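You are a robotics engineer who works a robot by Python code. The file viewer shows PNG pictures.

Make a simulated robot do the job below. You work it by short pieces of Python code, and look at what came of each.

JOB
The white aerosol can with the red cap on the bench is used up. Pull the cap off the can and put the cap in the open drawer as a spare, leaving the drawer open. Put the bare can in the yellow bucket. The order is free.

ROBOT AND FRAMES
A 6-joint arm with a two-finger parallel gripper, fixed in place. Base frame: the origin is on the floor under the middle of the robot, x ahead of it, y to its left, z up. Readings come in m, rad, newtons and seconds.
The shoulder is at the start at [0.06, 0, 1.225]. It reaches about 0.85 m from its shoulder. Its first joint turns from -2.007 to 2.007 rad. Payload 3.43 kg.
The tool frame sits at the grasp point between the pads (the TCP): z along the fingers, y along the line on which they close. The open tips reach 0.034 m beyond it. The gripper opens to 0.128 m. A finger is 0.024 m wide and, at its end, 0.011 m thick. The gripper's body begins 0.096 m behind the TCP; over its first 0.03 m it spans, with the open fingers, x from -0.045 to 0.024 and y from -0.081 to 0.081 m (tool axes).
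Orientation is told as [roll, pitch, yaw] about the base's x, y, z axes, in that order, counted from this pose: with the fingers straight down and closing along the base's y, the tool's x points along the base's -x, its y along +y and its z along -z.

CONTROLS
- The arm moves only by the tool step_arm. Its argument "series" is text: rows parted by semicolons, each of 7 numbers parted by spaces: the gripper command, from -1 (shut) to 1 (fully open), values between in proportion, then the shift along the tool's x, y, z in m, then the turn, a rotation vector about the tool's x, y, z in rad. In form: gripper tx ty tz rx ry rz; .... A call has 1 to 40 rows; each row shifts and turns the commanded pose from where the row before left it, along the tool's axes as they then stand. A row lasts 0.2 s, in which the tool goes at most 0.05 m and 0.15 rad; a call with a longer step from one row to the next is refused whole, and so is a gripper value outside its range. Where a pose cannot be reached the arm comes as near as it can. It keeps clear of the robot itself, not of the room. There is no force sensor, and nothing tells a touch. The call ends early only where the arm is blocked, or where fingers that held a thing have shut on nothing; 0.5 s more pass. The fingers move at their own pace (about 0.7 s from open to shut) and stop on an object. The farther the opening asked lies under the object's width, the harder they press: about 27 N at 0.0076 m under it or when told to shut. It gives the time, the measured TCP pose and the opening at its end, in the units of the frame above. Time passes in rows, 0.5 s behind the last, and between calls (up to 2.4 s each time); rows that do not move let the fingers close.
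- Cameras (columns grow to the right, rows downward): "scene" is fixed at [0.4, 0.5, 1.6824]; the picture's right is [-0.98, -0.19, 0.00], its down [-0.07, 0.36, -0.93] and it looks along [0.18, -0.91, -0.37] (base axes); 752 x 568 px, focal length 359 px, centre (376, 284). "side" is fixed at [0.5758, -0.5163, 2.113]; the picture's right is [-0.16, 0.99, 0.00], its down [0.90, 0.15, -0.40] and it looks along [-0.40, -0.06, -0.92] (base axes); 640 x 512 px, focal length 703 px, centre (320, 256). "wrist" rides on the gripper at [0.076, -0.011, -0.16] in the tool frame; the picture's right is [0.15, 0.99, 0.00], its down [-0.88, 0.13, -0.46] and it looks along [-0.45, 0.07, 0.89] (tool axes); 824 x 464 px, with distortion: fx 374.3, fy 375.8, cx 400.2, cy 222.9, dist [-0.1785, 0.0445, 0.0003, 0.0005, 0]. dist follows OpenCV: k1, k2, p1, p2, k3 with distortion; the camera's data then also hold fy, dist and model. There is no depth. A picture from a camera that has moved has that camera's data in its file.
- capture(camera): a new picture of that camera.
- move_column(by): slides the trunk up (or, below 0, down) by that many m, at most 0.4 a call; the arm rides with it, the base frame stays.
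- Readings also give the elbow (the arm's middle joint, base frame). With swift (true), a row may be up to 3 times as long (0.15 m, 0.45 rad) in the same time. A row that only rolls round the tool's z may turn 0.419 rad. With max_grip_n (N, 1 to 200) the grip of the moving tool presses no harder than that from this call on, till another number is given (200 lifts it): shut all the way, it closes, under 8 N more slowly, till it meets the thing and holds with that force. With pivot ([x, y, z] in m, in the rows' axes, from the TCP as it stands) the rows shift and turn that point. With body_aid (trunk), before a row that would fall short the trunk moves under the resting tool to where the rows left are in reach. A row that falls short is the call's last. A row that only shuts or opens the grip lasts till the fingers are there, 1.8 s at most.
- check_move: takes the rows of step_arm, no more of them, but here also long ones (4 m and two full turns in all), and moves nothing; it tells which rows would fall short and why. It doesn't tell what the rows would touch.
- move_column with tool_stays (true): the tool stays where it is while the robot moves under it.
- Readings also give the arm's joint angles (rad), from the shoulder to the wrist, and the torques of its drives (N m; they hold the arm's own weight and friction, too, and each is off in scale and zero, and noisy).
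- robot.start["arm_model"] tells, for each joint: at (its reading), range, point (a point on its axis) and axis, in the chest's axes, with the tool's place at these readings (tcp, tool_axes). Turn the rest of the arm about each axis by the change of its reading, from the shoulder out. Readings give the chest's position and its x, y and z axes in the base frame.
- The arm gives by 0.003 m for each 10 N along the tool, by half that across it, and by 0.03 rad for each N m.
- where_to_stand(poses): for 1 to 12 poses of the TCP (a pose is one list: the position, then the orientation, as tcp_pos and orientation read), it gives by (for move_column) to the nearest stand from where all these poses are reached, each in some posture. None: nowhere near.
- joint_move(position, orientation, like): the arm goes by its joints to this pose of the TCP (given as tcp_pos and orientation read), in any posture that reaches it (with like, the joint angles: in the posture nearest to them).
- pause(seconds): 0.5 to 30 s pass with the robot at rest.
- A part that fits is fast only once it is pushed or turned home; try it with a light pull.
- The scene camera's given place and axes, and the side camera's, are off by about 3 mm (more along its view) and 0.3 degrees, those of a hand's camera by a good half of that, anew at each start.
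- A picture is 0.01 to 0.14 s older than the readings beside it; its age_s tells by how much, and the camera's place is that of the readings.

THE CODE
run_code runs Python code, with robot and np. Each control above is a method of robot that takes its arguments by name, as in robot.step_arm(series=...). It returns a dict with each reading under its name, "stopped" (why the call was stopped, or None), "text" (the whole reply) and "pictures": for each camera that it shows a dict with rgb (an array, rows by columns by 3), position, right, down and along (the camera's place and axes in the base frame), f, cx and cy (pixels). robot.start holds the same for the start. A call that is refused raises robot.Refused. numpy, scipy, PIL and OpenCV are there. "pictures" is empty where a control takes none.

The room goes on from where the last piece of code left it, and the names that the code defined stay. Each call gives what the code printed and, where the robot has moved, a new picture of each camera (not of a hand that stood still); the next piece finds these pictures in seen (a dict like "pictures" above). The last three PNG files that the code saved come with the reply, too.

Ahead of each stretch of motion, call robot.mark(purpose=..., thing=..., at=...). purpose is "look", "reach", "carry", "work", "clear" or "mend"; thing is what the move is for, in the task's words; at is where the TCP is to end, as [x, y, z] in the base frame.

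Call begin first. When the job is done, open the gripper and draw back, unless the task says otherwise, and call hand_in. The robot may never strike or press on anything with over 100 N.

Request:
begin()

```text
The code runs in /workdir/runs/start0.
t: 0.0
tcp_pos: [0.136, -0.3491, 1.4104]
orientation: [0.002, -0.001, 0.0]
width: 0.1281
joint angles: [1.356, 0.197, 0.0, 0.97, 0.0, 1.974, -1.356]
joint torques: [-0.35, -9.15, 0.51, -5.95, 0.04, -0.01, -0.15]
elbow: [0.0777, -0.0901, 1.5087]
trunk travel left (down, up): [-0.905, 0.085]
chest position: [0.0001, 0.0008, 1.226]
chest axes: [[1.0, -0.0002, 0.0], [0.0002, 1.0, 0.0], [0.0, 0.0, 1.0]]
at 0 s; pictures: scene, wrist, side
```

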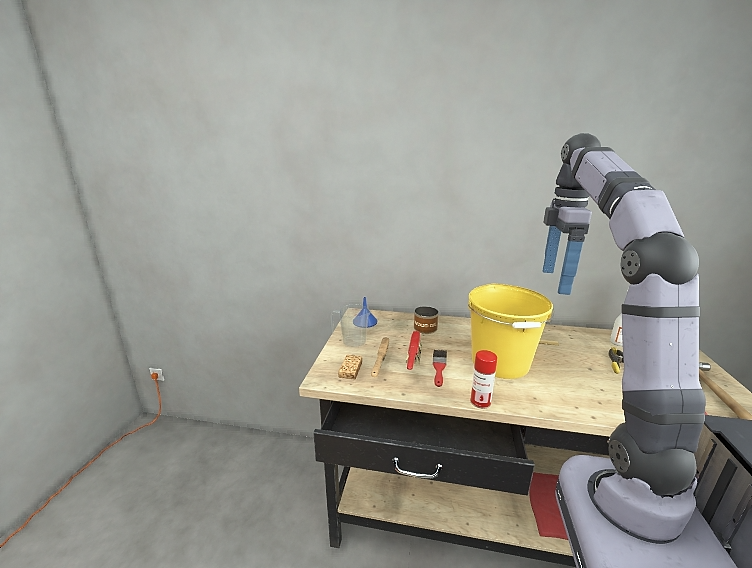

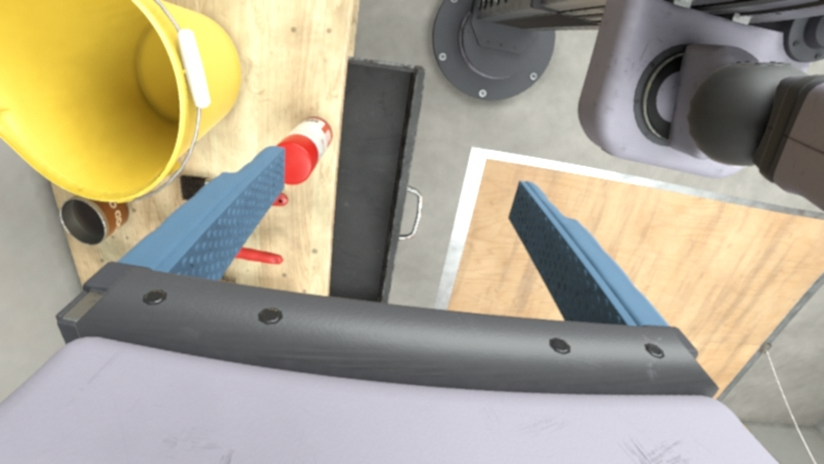

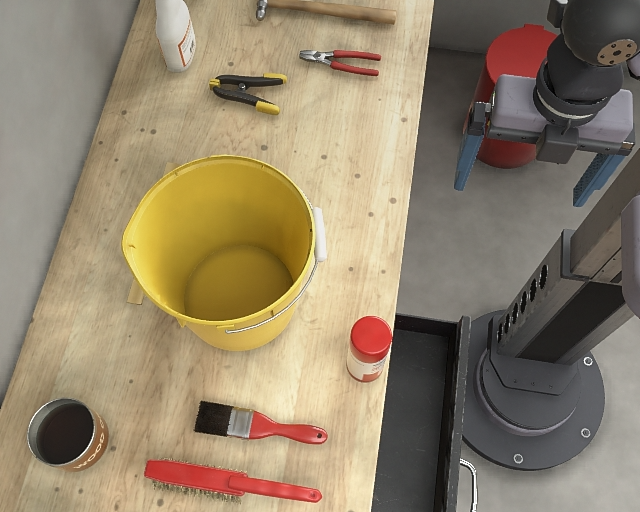

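```python
import numpy as np, cv2
from PIL import Image
s=robot.start
for k,v in s.items():
    if k!='pictures': print(k,v)
for c,p in s['pictures'].items():
    print(c,{k:(v if k!='rgb' else v.shape) for k,v in p.items()})
def crop(p,box,k,name):
    im=Image.fromarray(p['rgb']).crop(box); im=im.resize((im.width*k,im.height*k),Image.BICUBIC); im.save(name)
P0=s['pictures']
crop(P0['scene'],(290,260,620,520),4,'a.png')
crop(P0['side'],(300,280,500,512),5,'b.png')
crop(P0['wrist'],(220,40,460,310),4,'c.png')
```

```text
stopped None
text t: 0.0
tcp_pos: [0.136, -0.3491, 1.4104]
orientation: [0.002, -0.001, 0.0]
width: 0.1281
joint angles: [1.356, 0.197, 0.0, 0.97, 0.0, 1.974, -1.356]
joint torques: [-0.35, -9.15, 0.51, -5.95, 0.04, -0.01, -0.15]
elbow: [0.0777, -0.0901, 1.5087]
trunk travel left (down, up): [-0.905, 0.085]
chest position: [0.0001, 0.0008, 1.226]
chest axes: [[1.0, -0.0002, 0.0], [0.0002, 1.0, 0.0], [0.0, 0.0, 1.0]]
t 0.0
tcp_pos [0.136, -0.3491, 1.4104]
orientation [0.002, -0.001, 0.0]
width 0.1281
joint angles [1.356, 0.197, 0.0, 0.97, 0.0, 1.974, -1.356]
joint torques [-0.35, -9.15, 0.51, -5.95, 0.04, -0.01, -0.15]
elbow [0.0777, -0.0901, 1.5087]
trunk travel left (down, up) [-0.905, 0.085]
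chest position [0.0001, 0.0008, 1.226]
chest axes [[1.0, -0.0002, 0.0], [0.0002, 1.0, 0.0], [0.0, 0.0, 1.0]]
arm_model {'at': [1.35542, 0.19652, 0.0, 0.97128, -0.00052, 1.97379, -1.35525], 'range': [[-1.95477, 1.95477], [-0.31416, 2.70526], [0.0, 0.0], [0.03491, 2.56563], [-2.86234, 2.86234], [-2.00713, 2.00713], [-3.00197, 3.00197]], 'point': [[0.06, 0.0, -0.1], [0.06, 0.0, 0.0], [0.0637, -0.017, 0.0874], [0.0797, -0.0902, 0.2845], [0.0958, -0.1639, 0.3547], [0.1363, -0.349, 0.4355], [0.1363, -0.3491, 0.3655]], 'axis': [[0.0, 0.0, -1.0], [0.9769, 0.2137, 0.0], [0.0, 0.0, 0.0], [0.9769, 0.2137, 0.0], [0.1966, -0.8986, 0.3923], [0.977, 0.2135, -0.0006], [-0.0005, -0.0003, -1.0]], 'slides': [False, False, False, False, False, False, False], 'tcp': [0.1362, -0.3491, 0.1845], 'tool_axes': [[-1.0, 0.0004, 0.0005], [0.0004, 1.0, -0.0003], [-0.0005, -0.0003, -1.0]]}
scene {'position': array([0.4   , 0.5   , 1.6824]), 'right': array([-0.9815, -0.1914,  0.    ]), 'down': array([-0.0703,  0.3607, -0.93  ]), 'along': array([ 0.1781, -0.9128, -0.3674]), 'f': 359.3, 'cx': 376.0, 'cy': 284.0, 'age_s': 0.124, 'rgb': (568, 752, 3)}
wrist {'position': array([ 0.0593, -0.3607,  1.57  ]), 'right': array([-0.1469,  0.9891,  0.0013]), 'down': array([0.8811, 0.1302, 0.4544]), 'along': array([ 0.4494,  0.0679, -0.8908]), 'f': 374.3, 'cx': 400.2, 'cy': 222.9, 'fy': 375.8, 'dist': array([-0.1785,  0.0445,  0.0003,  0.0005,  0.    ]), 'model': 'radial', 'age_s': 0.114, 'rgb': (464, 824, 3)}
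side {'position': array([ 0.5758, -0.5163,  2.113 ]), 'right': array([-0.1597,  0.9872,  0.    ]), 'down': array([ 0.9035,  0.1461, -0.4028]), 'along': array([-0.3977, -0.0643, -0.9153]), 'f': 703.4, 'cx': 320.0, 'cy': 256.0, 'age_s': 0.119, 'rgb': (512, 640, 3)}
at 0 s; pictures: a.png, b.png, c.png
```

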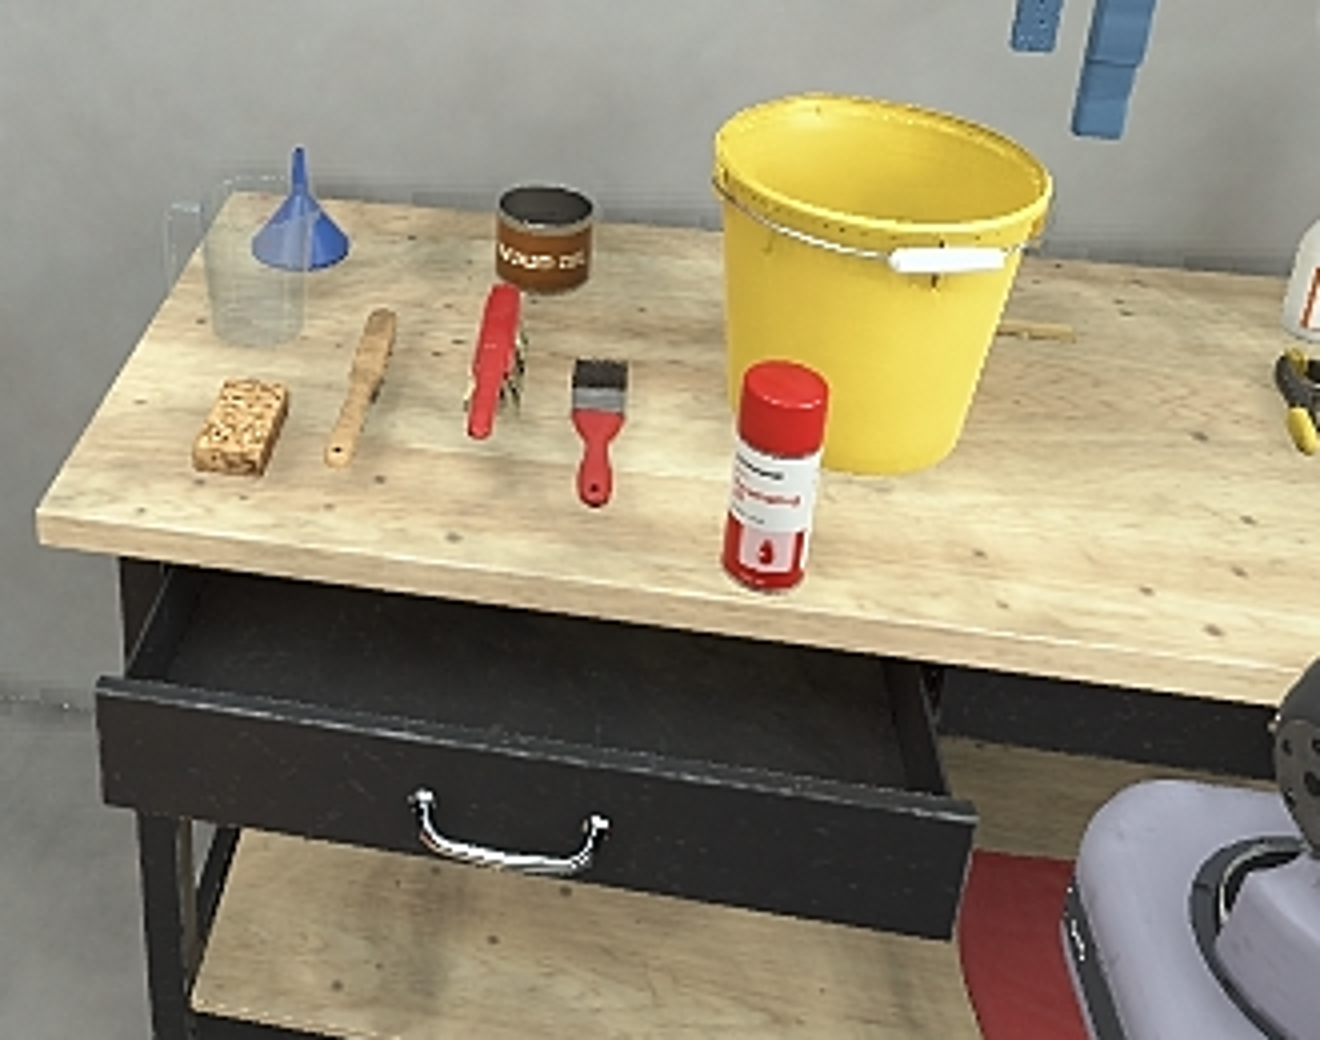

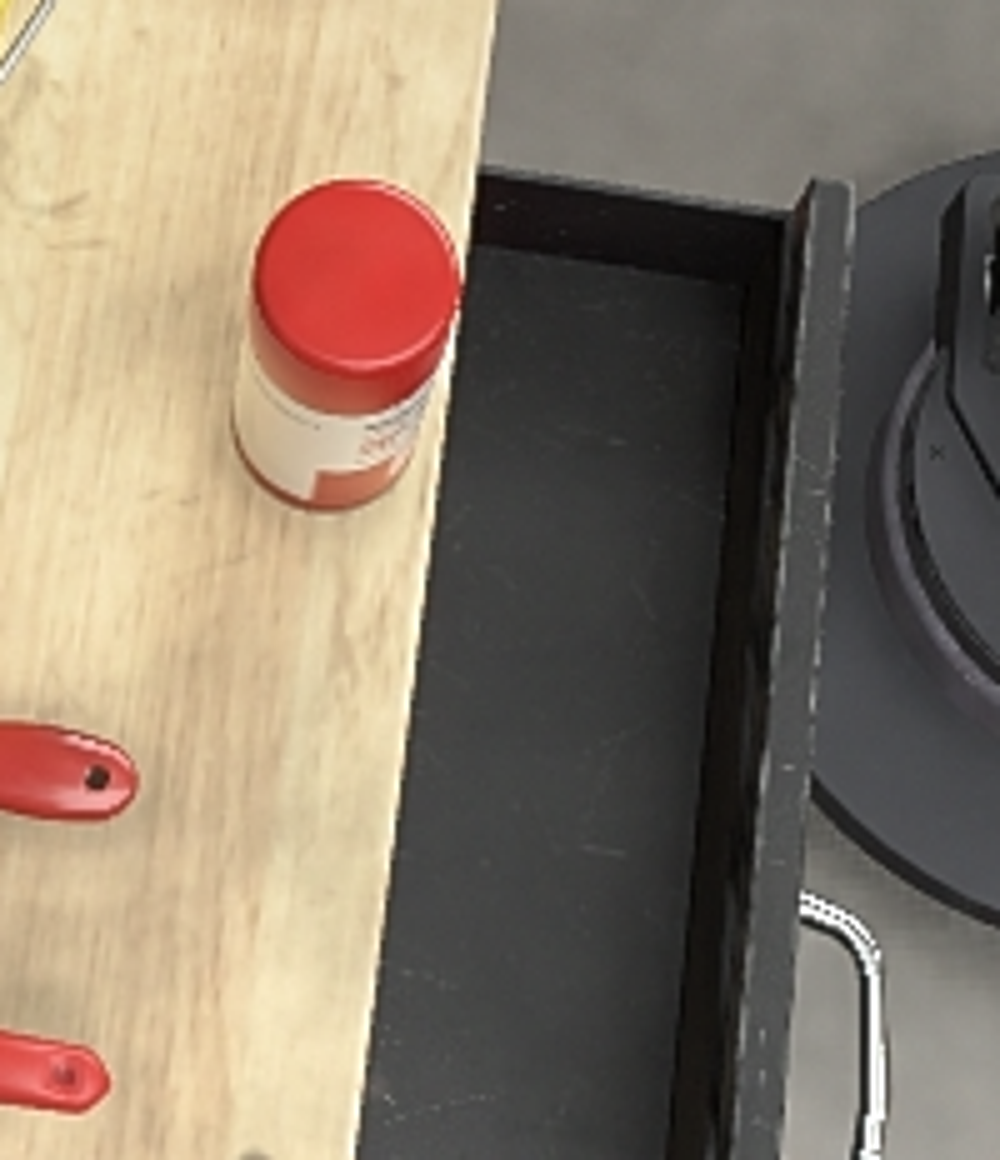

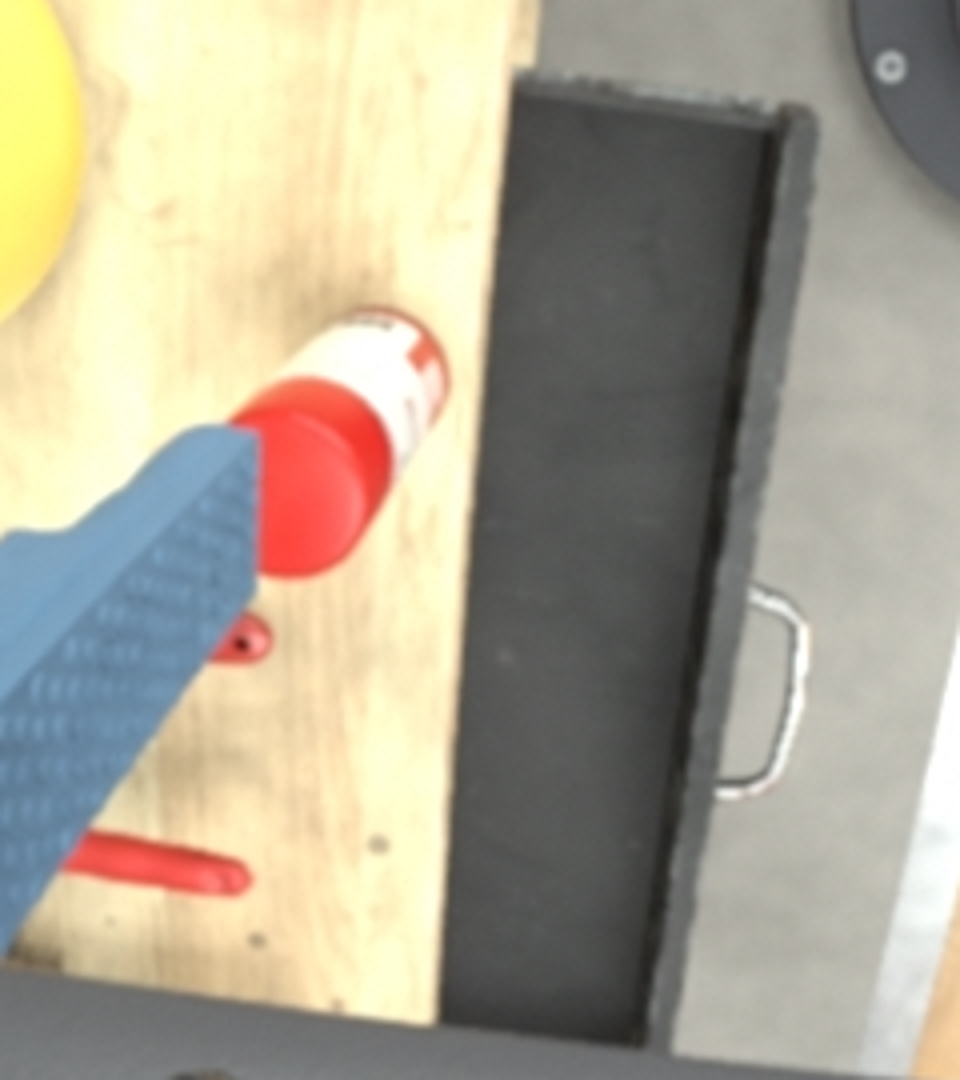

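```python
def ray(p,u,v):
    if 'dist' in p:
        K=np.array([[p['f'],0,p['cx']],[0,p['fy'],p['cy']],[0,0,1]])
        x,y=cv2.undistortPointsIter(np.array([[[u,v]]],float),K,np.array(p['dist']),None,None,(3,100,1e-9))[0,0]
    else:
        x,y=(u-p['cx'])/p['f'],(v-p['cy'])/p['f']
    d=np.array(p['along'])+x*np.array(p['right'])+y*np.array(p['down'])
    return np.array(p['position'],float),d/np.linalg.norm(d)
def proj(p,X):
    X=np.atleast_2d(X)-p['position']
    c=np.stack([X@p['right'],X@p['down'],X@p['along']],1)
    if 'dist' in p:
        K=np.array([[p['f'],0,p['cx']],[0,p['fy'],p['cy']],[0,0,1]])
        return cv2.projectPoints(c,np.zeros(3),np.zeros(3),K,np.array(p['dist']))[0][:,0]
    return np.stack([p['cx']+p['f']*c[:,0]/c[:,2],p['cy']+p['f']*c[:,1]/c[:,2]],1)
def tri(*obs):
    A=np.zeros((3,3));b=np.zeros(3);R=[]
    for p,u,v in obs:
        o,d=ray(p,u,v);M=np.eye(3)-np.outer(d,d);A+=M;b+=M@o;R.append((o,M))
    X=np.linalg.solve(A,b)
    return X.round(4),[round(float(np.linalg.norm(M@(X-o))),4) for o,M in R]
def onz(p,u,v,z):
    o,d=ray(p,u,v);return (o+d*(z-o[2])/d[2]).round(4)
sc,sd,wr=P0['scene'],P0['side'],P0['wrist']
A=lambda u,v:(sc,290+u/4,260+v/4)
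B=lambda u,v:(sd,300+u/5,280+v/5)
C=lambda u,v:(wr,220+u/4,40+v/4)
print('cap top',tri(A(785,385),B(357,275),C(288,495)))
print('brush hole',tri(A(595,488),B(97,777),C(241,641)))
print('drawer front corner',tri(A(975,815),B(850,185),C(812,108)))
print('wire brush end',tri(A(478,430),B(100,1078),C(245,878)))
crop(sc,(460,340,510,415),14,'a.png')
crop(sd,(335,305,405,390),12,'b.png')
crop(wr,(265,105,345,195),12,'c.png')
```

```text
cap top (array([ 0.2441, -0.4895,  1.0708]), [0.0049, 0.0023, 0.0033])
brush hole (array([ 0.3802, -0.5499,  0.9115]), [0.0046, 0.0018, 0.0031])
drawer front corner (array([ 0.1073, -0.3099,  0.8541]), [0.0066, 0.0041, 0.007])
wire brush end (array([ 0.4802, -0.5327,  0.9679]), [0.006, 0.0024, 0.0041])
at 0 s; pictures: a.png, b.png, c.png
```

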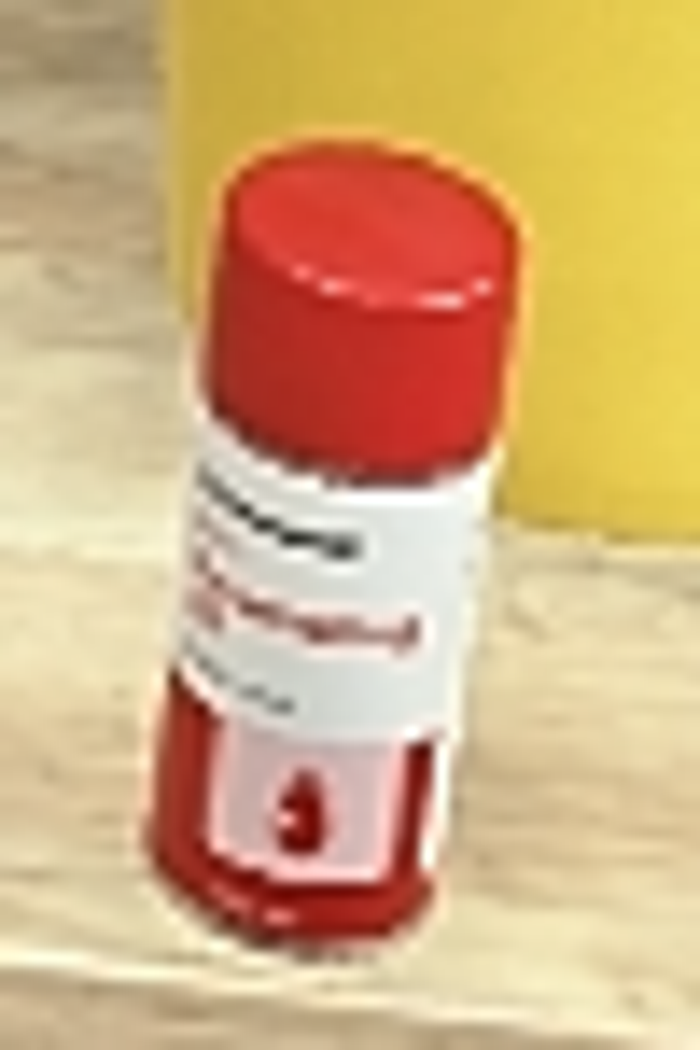

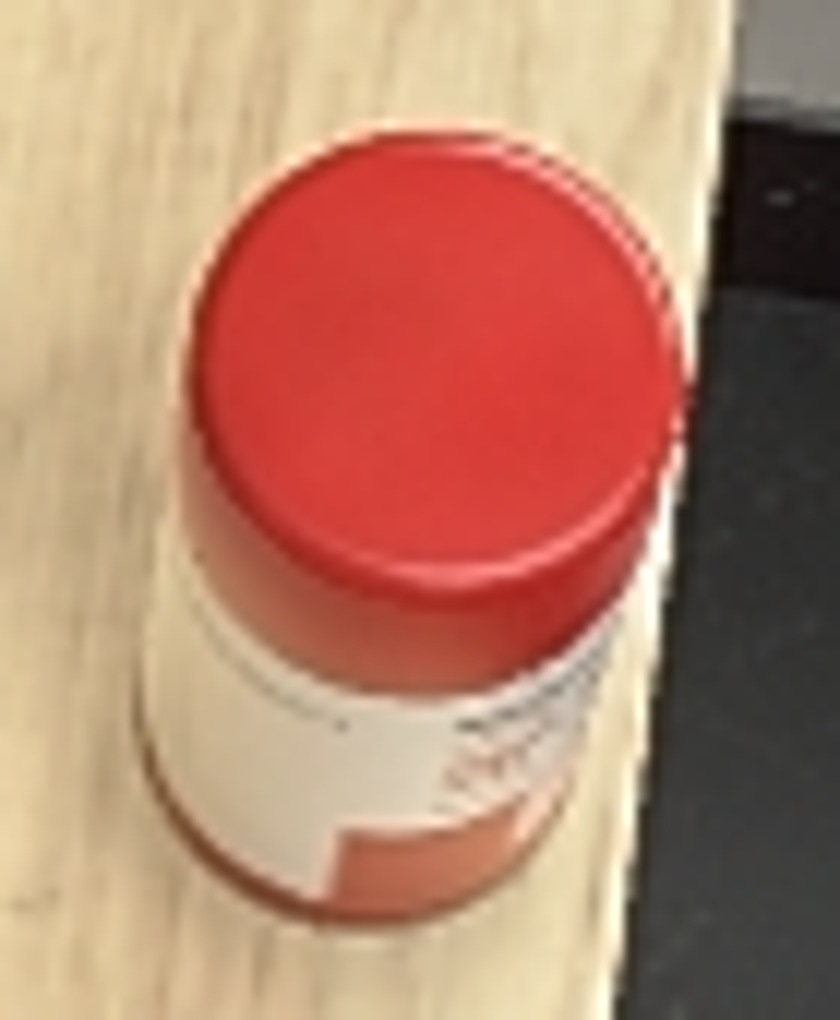

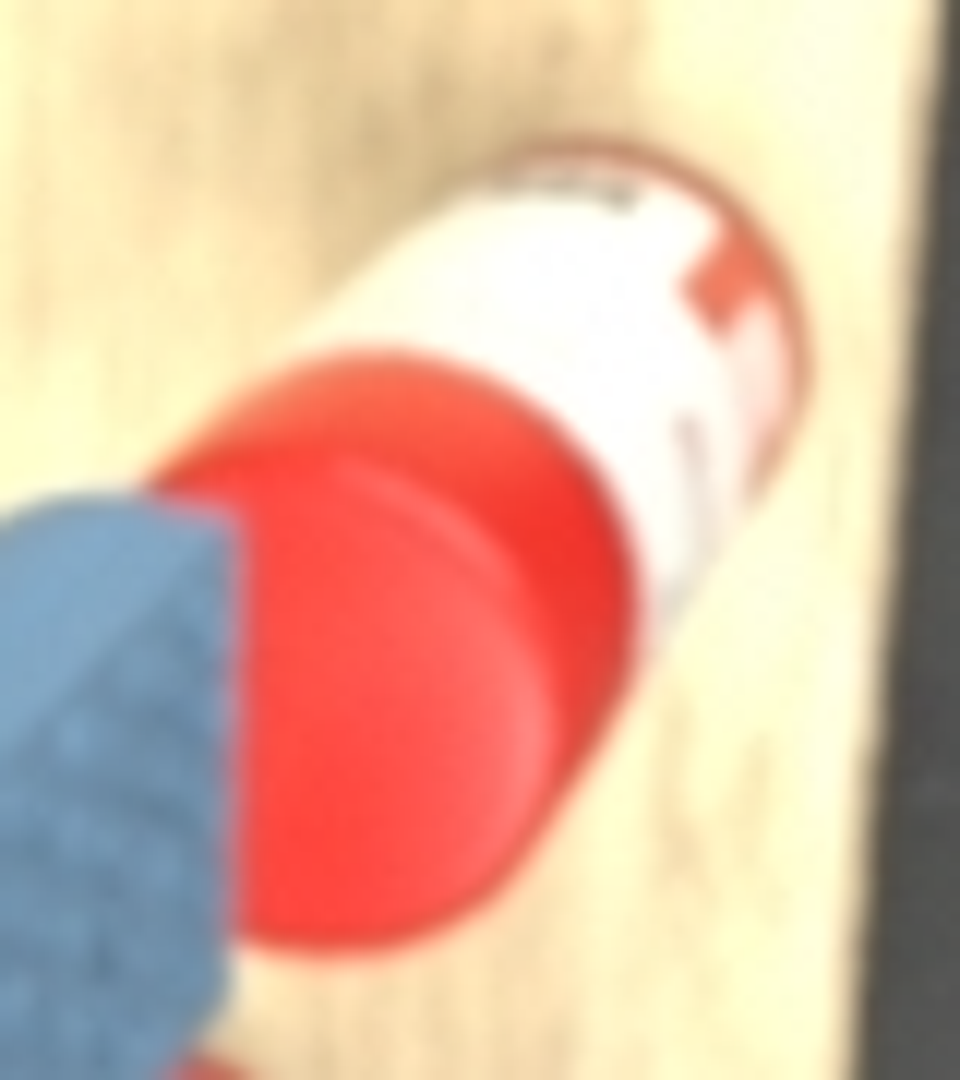

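```python
from scipy.optimize import least_squares
A2=lambda u,v:(sc,460+u/14,340+v/14)
B2=lambda u,v:(sd,335+u/12,305+v/12)
C2=lambda u,v:(wr,265+u/12,105+v/12)
top=[A2(340,142),A2(225,205),A2(520,245),A2(400,312),A2(450,165),B2(430,130),B2(190,360),B2(685,370),B2(440,605),B2(260,200),B2(610,195),C2(340,955),C2(500,870),C2(565,730),C2(300,445)]
cb=[A2(385,482),A2(260,450),A2(470,462),B2(420,697),B2(260,640),B2(570,645),C2(380,348),C2(560,430),C2(638,600),C2(260,385)]
bot=[A2(330,955),A2(190,910),A2(420,920),B2(350,928),B2(190,850),B2(520,860),B2(135,720),C2(590,135),C2(750,215),C2(812,370)]
def res(q):
    x,y,r,zt,zc,zb=q;o=[]
    for L,z in((top,zt),(cb,zc),(bot,zb)):
        for p,u,v in L:
            th=np.linspace(0,2*np.pi,1440)
            uv=proj(p,np.stack([x+r*np.cos(th),y+r*np.sin(th),z+0*th],1))
            X=onz(p,u,v,z)
            o.append(np.min(np.hypot(uv[:,0]-u,uv[:,1]-v))*np.sign(np.hypot(X[0]-x,X[1]-y)-r))
    return o
f=least_squares(res,[.244,-.49,.033,1.07,1.02,.9],diff_step=1e-3);print(f.x.round(4),np.round(f.fun,1))
zb=f.x[5]
print('edge',[onz(*B(497,5),zb),onz(*B(357,1150),zb),onz(*C(512,80),zb),onz(*C(438,1020),zb),onz(*A(40,512),zb),onz(*A(1280,678),zb)])
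crop(sd,(110,140,340,370),4,'a.png')
crop(sd,(370,300,490,512),6,'b.png')
crop(sc,(300,385,550,505),6,'c.png')
```

```text
[ 0.2423 -0.4905  0.032   1.0702  1.0273  0.8992] [ 1.1  1.6 -1.8 -0.3  0.5 -0.2 -0.5  0.3 -0.1 -0.6  0.6 -0.7 -1.4 -0.1
  0.1 -0.3  0.8 -1.3  0.2 -0.1  0.2  0.5  0.3  0.  -0.3 -0.5  0.7 -1.7
  0.1  0.1  0.2  0.3  1.1  0.5  0.5]
edge [array([ 0.0749, -0.448 ,  0.8992]), array([ 0.4807, -0.447 ,  0.8992]), array([ 0.1043, -0.4429,  0.8992]), array([ 0.6015, -0.441 ,  0.8992]), array([ 0.8495, -0.4448,  0.8992]), array([-0.1154, -0.4384,  0.8992])]
at 0 s; pictures: a.png, b.png, c.png
```

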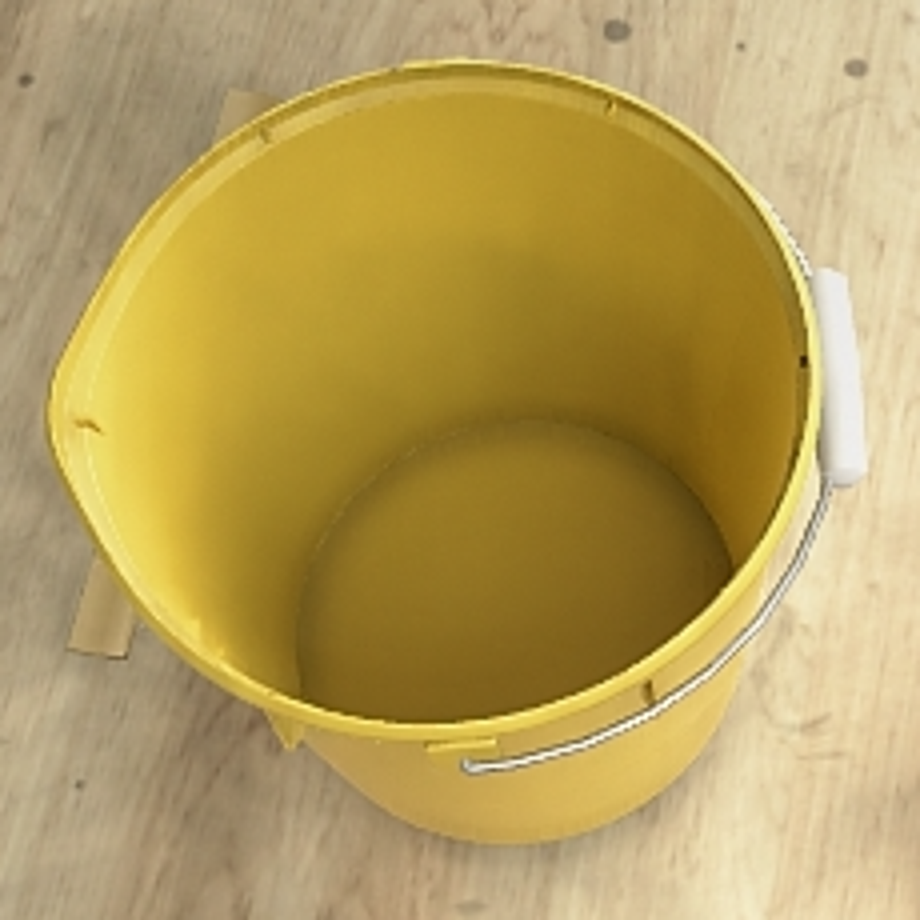

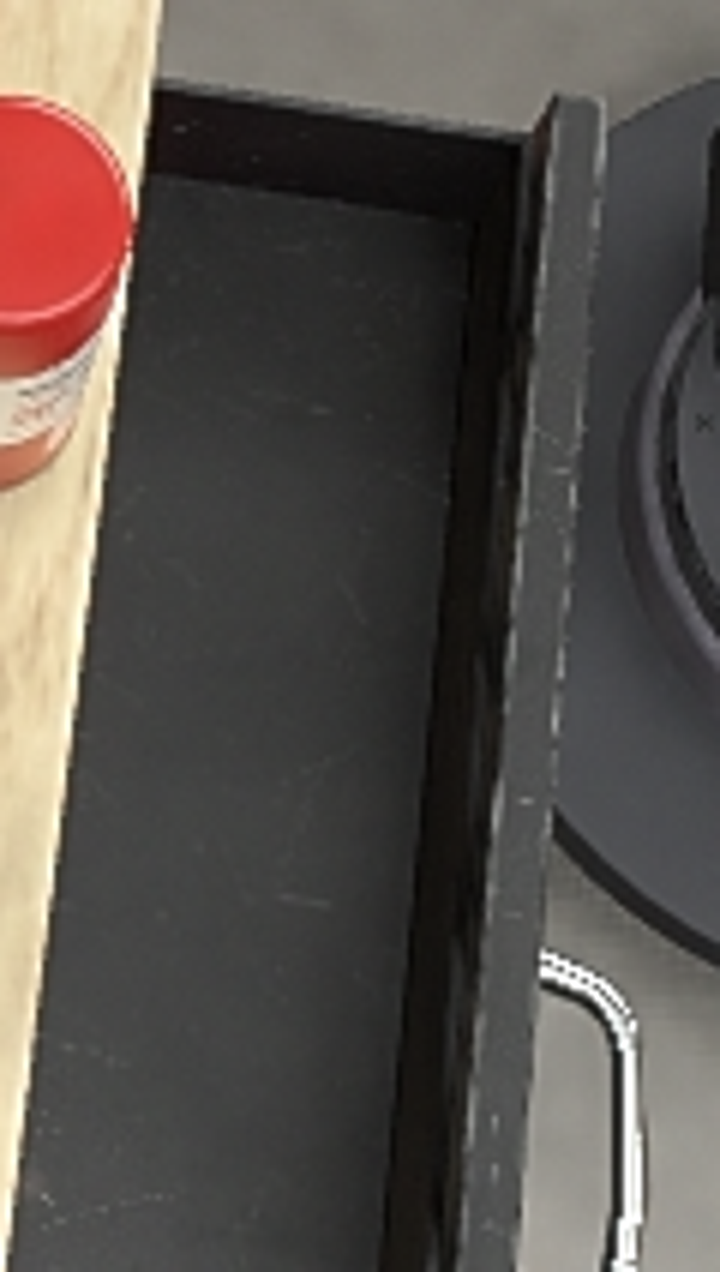

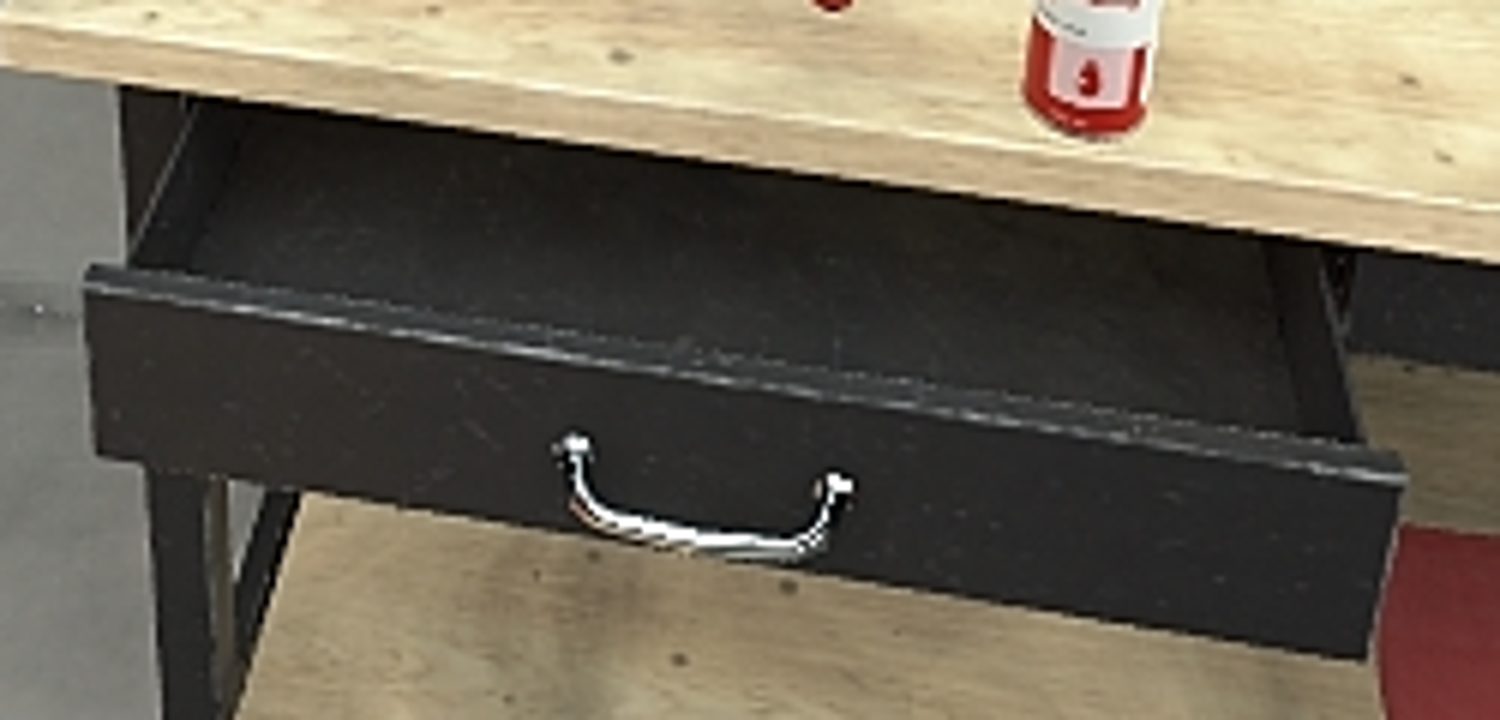

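```python
Bk=lambda u,v:(sd,110+u/4,140+v/4)
B3=lambda u,v:(sd,370+u/6,300+v/6)
A3=lambda u,v:(sc,300+u/6,385+v/6)
rim=[Bk(470,62),Bk(700,140),Bk(820,380),Bk(740,590),Bk(430,735),Bk(250,700),Bk(250,125),A(714,160),A(1052,190),A(880,228),A(950,115),A(780,205),(wr,197,100),(wr,100,200),(wr,160,185)]
def fitc(L,q0,zfix=None):
    def r_(q):
        z=q[3] if zfix is None else zfix
        return [np.hypot(*(onz(p,u,v,z)[:2]-q[:2]))-q[2] for p,u,v in L]
    f=least_squares(r_,q0,diff_step=1e-2);return f.x.round(4),f.fun.round(3)
print('rim',fitc(rim,[.17,-.72,.13,1.15]))
print('base',fitc([Bk(520,843),Bk(350,780),Bk(700,745),A(870,474),A(940,460),(wr,241,75),(wr,225,115)],[.17,-.72,.1],0.9))
print('inner floor',fitc([Bk(530,418),Bk(297,630),Bk(730,565),Bk(370,480),Bk(660,460)],[.17,-.72,.1],0.905))
def ony(p,u,v,y):
    o,d=ray(p,u,v);return (o+d*(y-o[1])/d[1]).round(4)
def onx(p,u,v,x):
    o,d=ray(p,u,v);return (o+d*(x-o[0])/d[0]).round(4)
print('front top corner',tri(A3(1405,478),B3(605,100)), tri(B3(605,100),C(815,108)), tri(A3(1405,478),C(815,108)))
print('front bottom',ony(*A3(1365,660),-.31),ony(*A3(1405,478),-.31),ony(*A3(85,285),-.31),ony(*A3(97,455),-.31))
for z in(.85,.86):
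  print(z,'front inner',onz(*B3(555,100),z),onz(*B3(455,1270),z),onz(*C(782,108),z),onz(*C(650,1040),z),'side top',onz(*B3(160,90),z),onz(*B3(525,145),z))
for z in(.76,.77,.78,.79,.80):
  print(z,'floor',onz(*B3(150,175),z),onz(*B3(472,222),z),onz(*B3(380,1270),z),onz(*A3(1265,240),z),onz(*A3(1300,430),z),onz(*A3(250,115),z),onz(*A3(190,265),z))
print('bench underside',ony(*A3(800,168),-.445),ony(*A3(800,118),-.445))
```

```text
rim (array([ 0.1539, -0.7324,  0.1416,  1.161 ]), array([-0.   , -0.002, -0.003, -0.005, -0.005, -0.002, -0.001,  0.008,
       -0.006, -0.002,  0.006,  0.005,  0.013, -0.005, -0.001]))
base (array([ 0.1555, -0.7338,  0.1005]), array([-0.001,  0.001, -0.   , -0.001, -0.001,  0.003, -0.001]))
inner floor (array([ 0.1505, -0.7345,  0.1006]), array([ 0.   ,  0.   , -0.   , -0.001,  0.001]))
front top corner (array([ 0.1117, -0.3052,  0.8591]), [0.0029, 0.0029]) (array([ 0.1018, -0.306 ,  0.8428]), [0.0037, 0.0037]) (array([ 0.1059, -0.3121,  0.8488]), [0.0057, 0.0057])
front bottom [ 0.1129 -0.31    0.7358] [ 0.1127 -0.31    0.8532] [ 0.7524 -0.31    0.8491] [ 0.7535 -0.31    0.7323]
0.85 front inner [ 0.1077 -0.3192  0.85  ] [ 0.4594 -0.3195  0.85  ] [ 0.1028 -0.325   0.85  ] [ 0.6363 -0.3176  0.85  ] side top [ 0.1242 -0.4424  0.85  ] [ 0.124  -0.3273  0.85  ]
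0.86 front inner [ 0.1114 -0.3207  0.86  ] [ 0.4603 -0.3211  0.86  ] [ 0.1022 -0.3255  0.86  ] [ 0.6283 -0.3182  0.86  ] side top [ 0.1278 -0.443   0.86  ] [ 0.1276 -0.3288  0.86  ]
0.76 floor [ 0.1224 -0.4369  0.76  ] [ 0.1216 -0.329   0.76  ] [ 0.4547 -0.3279  0.76  ] [ 0.1257 -0.5618  0.76  ] [ 0.1282 -0.4225  0.76  ] [ 0.7377 -0.5522  0.76  ] [ 0.7361 -0.4228  0.76  ]
0.77 floor [ 0.1258 -0.4375  0.77  ] [ 0.1249 -0.3304  0.77  ] [ 0.4556 -0.3293  0.77  ] [ 0.1286 -0.5503  0.77  ] [ 0.1312 -0.4125  0.77  ] [ 0.734  -0.5408  0.77  ] [ 0.7325 -0.4128  0.77  ]
0.78 floor [ 0.1291 -0.4381  0.78  ] [ 0.1283 -0.3318  0.78  ] [ 0.4565 -0.3307  0.78  ] [ 0.1316 -0.5388  0.78  ] [ 0.1341 -0.4025  0.78  ] [ 0.7304 -0.5293  0.78  ] [ 0.7288 -0.4028  0.78  ]
0.79 floor [ 0.1325 -0.4387  0.79  ] [ 0.1316 -0.3332  0.79  ] [ 0.4574 -0.332   0.79  ] [ 0.1346 -0.5273  0.79  ] [ 0.1371 -0.3925  0.79  ] [ 0.7267 -0.5179  0.79  ] [ 0.7252 -0.3928  0.79  ]
0.8 floor [ 0.1358 -0.4393  0.8   ] [ 0.135  -0.3346  0.8   ] [ 0.4583 -0.3334  0.8   ] [ 0.1376 -0.5158  0.8   ] [ 0.14   -0.3825  0.8   ] [ 0.723  -0.5065  0.8   ] [ 0.7215 -0.3828  0.8   ]
bench underside [ 0.3956 -0.445   0.8681] [ 0.3976 -0.445   0.9012]
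at 0 s; pictures: none, as the robot has not moved
```

```python
from scipy.spatial.transform import Rotation as Rot, Slerp
R0=np.diag([-1.,1,-1])
def RM(o): return Rot.from_euler('xyz',o).as_matrix()@R0
def RPY(R): return Rot.from_matrix(R@R0).as_euler('xyz')
def gcmd(w): return float(np.clip(w/0.064-1,-1,1))
am=robot.start['arm_model']
def fk(q,chest=np.array([0,0.0008,1.226])):
    T=np.eye(4);pts=[]
    for i in range(7):
        a=np.array(am['axis'][i]);p=np.array(am['point'][i]);pts.append(T[:3,:3]@p+T[:3,3]+chest)
        if np.linalg.norm(a)<.5: continue
        R=Rot.from_rotvec(a/np.linalg.norm(a)*(q[i]-am['at'][i])).as_matrix()
        M=np.eye(4);M[:3,:3]=R;M[:3,3]=p-R@p;T=T@M
    return T[:3,:3]@np.array(am['tcp'])+T[:3,3]+chest,T[:3,:3]@np.array(am['tool_axes']).T,pts
def path(wps,v=0.04,w=0.12,blend=0.03,ramp=2.5):
    # wps: (pos,R,grip); returns a list of poses, corners rounded, eased at both ends
    from scipy.ndimage import uniform_filter1d
    P=np.array([x[0] for x in wps],float);Rs=Rot.from_matrix([x[1] for x in wps]);G=np.array([x[2] for x in wps],float)
    d=[max(np.linalg.norm(P[i+1]-P[i])/v,(Rs[i].inv()*Rs[i+1]).magnitude()/w,1e-3) for i in range(len(P)-1)]
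    S=np.r_[0,np.cumsum(d)];L=S[-1];ramp=min(ramp,max(L,1.))
    n=int(np.ceil(L+ramp));t=np.linspace(0,n,2001);vel=np.minimum(1,np.minimum(t,n-t)/ramp);c=np.cumsum(vel);c=c/c[-1]*L
    out=[];h=blend/v
    for k in range(1,n+1):
        s_=min(np.interp(k,t,c),L);hh=min(h,s_,L-s_);ss=np.clip(s_+np.linspace(-hh,hh,11),0,L)
        out.append((np.array([np.interp(ss,S,P[:,j]).mean() for j in range(3)]),Slerp(S,Rs)(ss).mean().as_matrix(),float(np.interp(s_,S,G))))
    return out
def rows(p,R,poses):
    o=[]
    for p2,R2,g in poses:
        o.append(' '.join('%.5f'%x for x in [g,*(R.T@(p2-p)),*Rot.from_matrix(R.T@R2).as_rotvec()]));p,R=p2,R2
    return '; '.join(o)
last=robot.start
def here(): return np.array(last['tcp_pos']),RM(last['orientation'])
Ry90=RM([0,0,np.pi/2])
can=np.array([.2425,-.4905])
p,R=here()
pl=path([(p,R,1),([*can,1.20],Ry90,gcmd(.10)),([*can,1.07],Ry90,gcmd(.10)),([*can,1.15],Ry90,0),([.35,-.385,1.1],Ry90,0),([.35,-.385,.80],Ry90,0)])
print(len(pl));print(robot.check_move(series=rows(p,R,pl))['text'])
print(robot.where_to_stand(poses=[[*can,1.07,0,0,1.571],[.35,-.385,.80,0,0,1.571]])['text'])
crop(sc,(520,120,640,305),6,'a.png')
crop(sd,(440,0,640,215),5,'b.png')
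```

```text
33
every row is in reach
by: 0.0
at 0 s; pictures: scene, wrist, side, a.png, b.png
```

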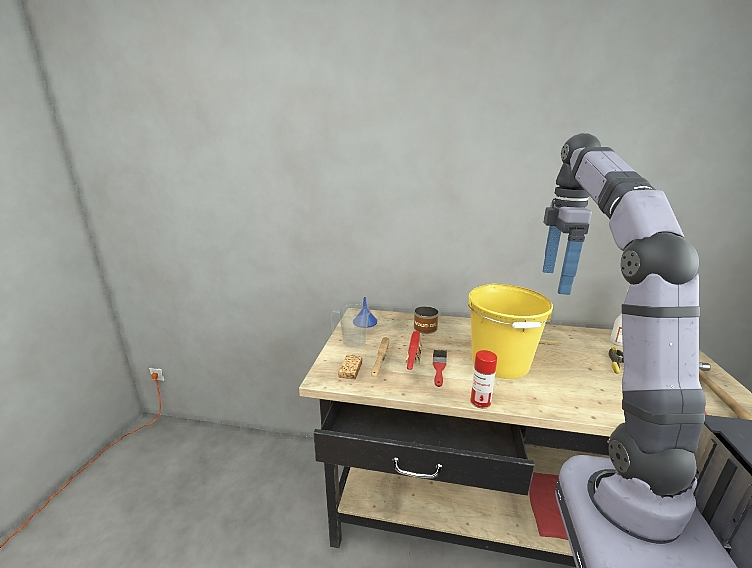

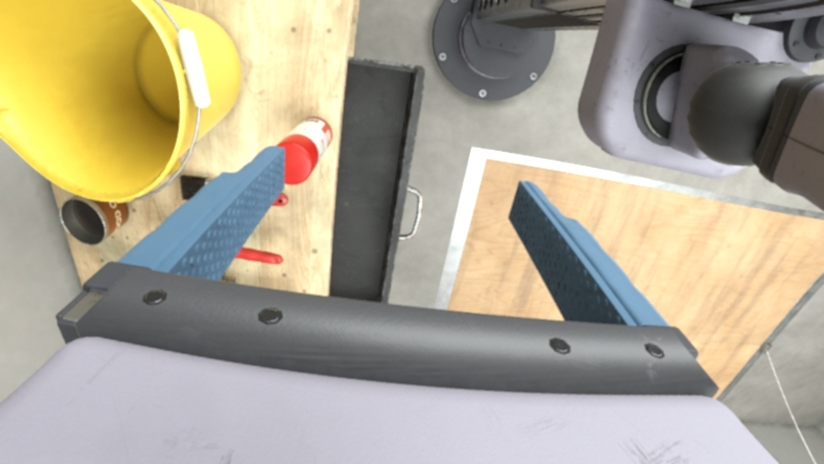

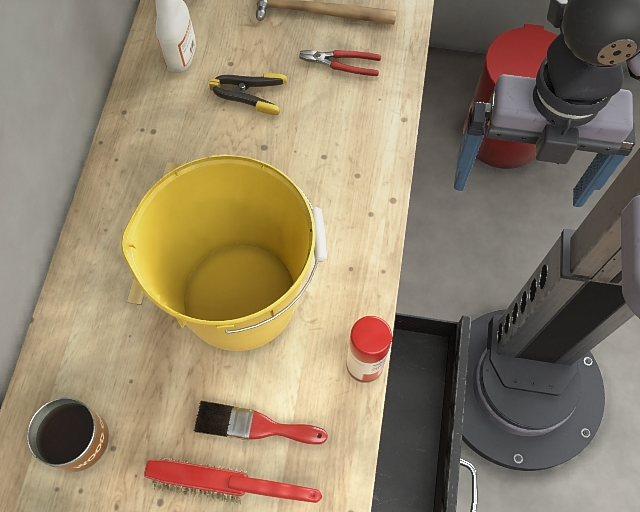

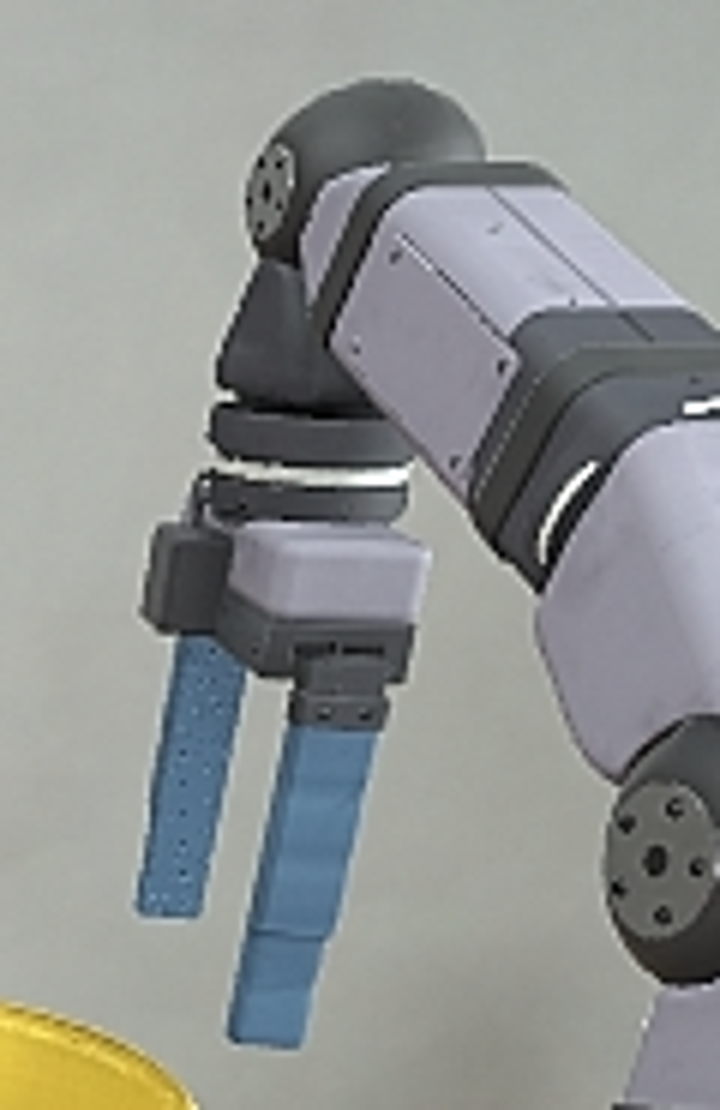

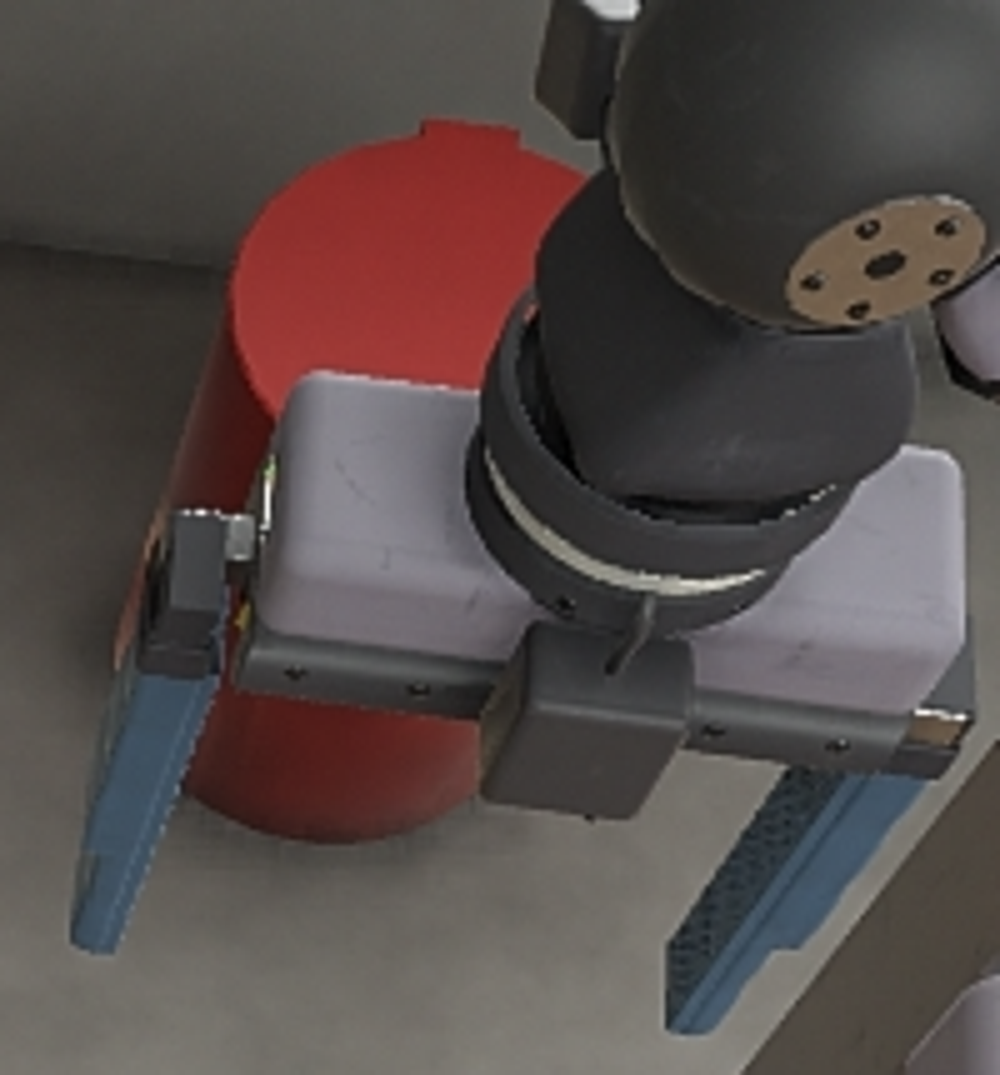

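```python
def go(wps,g0,**kw):
    global last
    pk={k:kw.pop(k) for k in('v','w','blend','ramp') if k in kw}
    p,R=here();ser=rows(p,R,path([(p,R,g0)]+wps,**pk))
    last=robot.step_arm(series=ser,**kw);print(last['text']);return last
robot.mark(purpose='reach',thing='red cap of the aerosol can',at=[*map(float,can),1.068])
go([([*can,1.19],Ry90,gcmd(.10)),([*can,1.135],Ry90,gcmd(.10))],1,w=0.14)
```

```text
t: 3.6
tcp_pos: [0.2431, -0.4916, 1.1341]
orientation: [0.001, 0.002, 1.57]
width: 0.1012
joint angles: [1.213, 0.717, 0.0, 1.103, -0.003, 1.319, -2.78]
joint torques: [-0.07, -15.84, 0.61, -6.66, 0.04, -0.13, -0.1]
elbow: [0.1384, -0.2098, 1.4284]
joints allow a turn about the tool's z of: [5.76, -0.175]
trunk travel left (down, up): [-0.905, 0.085]
chest position: [0.0001, 0.0008, 1.226]
chest axes: [[1.0, 0.0, 0.0], [0.0, 1.0, 0.0], [0.0, 0.0, 1.0]]
at 4 s; pictures: scene, wrist, side
```

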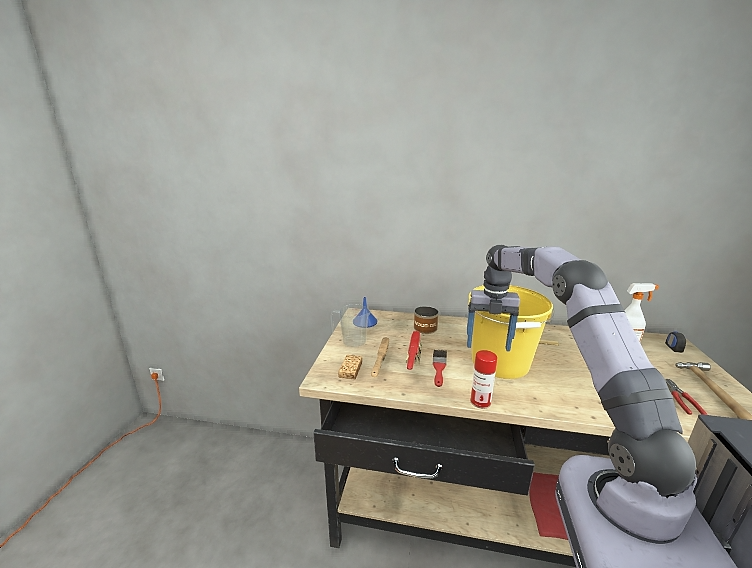

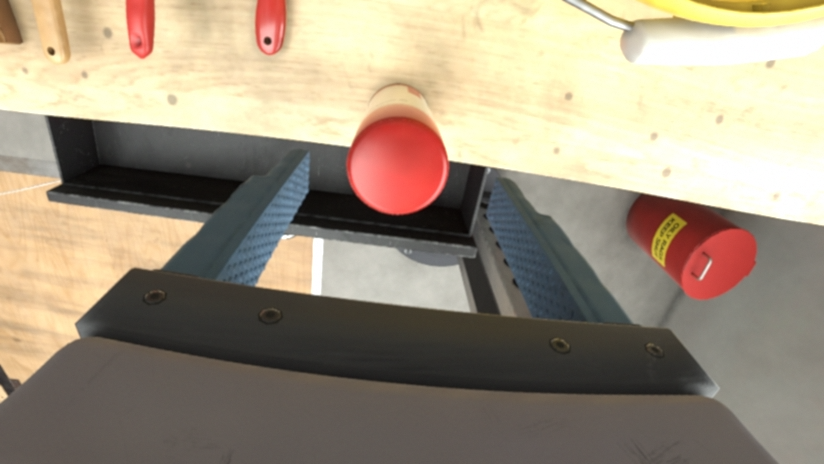

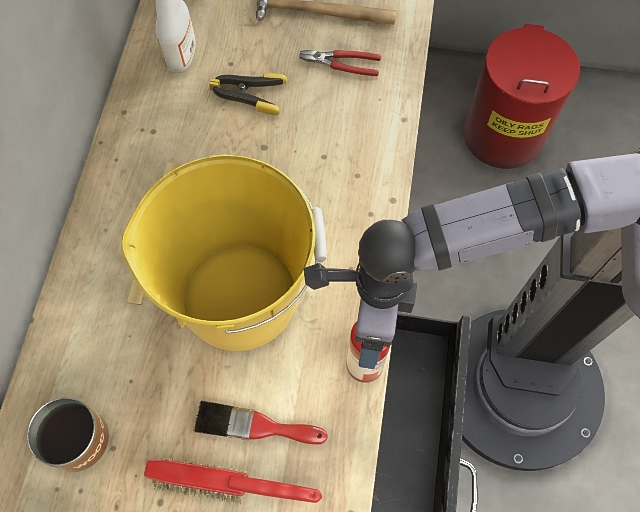

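```python
P1=dict(seen);w1=P1['wrist']
def overlay(p,box,k,name,circles=(),pts=()):
    im=Image.fromarray(p['rgb']).crop(box); im=np.array(im.resize((im.width*k,im.height*k),Image.BICUBIC))
    th=np.linspace(0,2*np.pi,60)
    for x,y,z,r in circles:
        for u,v in proj(p,np.stack([x+r*np.cos(th),y+r*np.sin(th),z+0*th],1)): cv2.circle(im,(int((u-box[0])*k),int((v-box[1])*k)),2,(0,255,0),-1)
    for X in pts:
        u,v=proj(p,np.array(X,float))[0];cv2.circle(im,(int((u-box[0])*k),int((v-box[1])*k)),4,(0,255,255),-1)
    Image.fromarray(im).save(name)
p,R=here()
tips=[p+R@np.array([a,b*.0506,.034]) for a in(-.012,.012) for b in(-1,1)]
overlay(w1,(280,70,530,260),5,'a.png',[(*can,z,.0325) for z in(1.07,1.027,.9)],tips)
overlay(P1['scene'],(450,280,540,415),8,'b.png',[(*can,z,.0325) for z in(1.07,1.027,.9)],tips)
crop(w1,(30,100,250,230),5,'c.png')
```

```text
at 4 s; pictures: a.png, b.png, c.png
```

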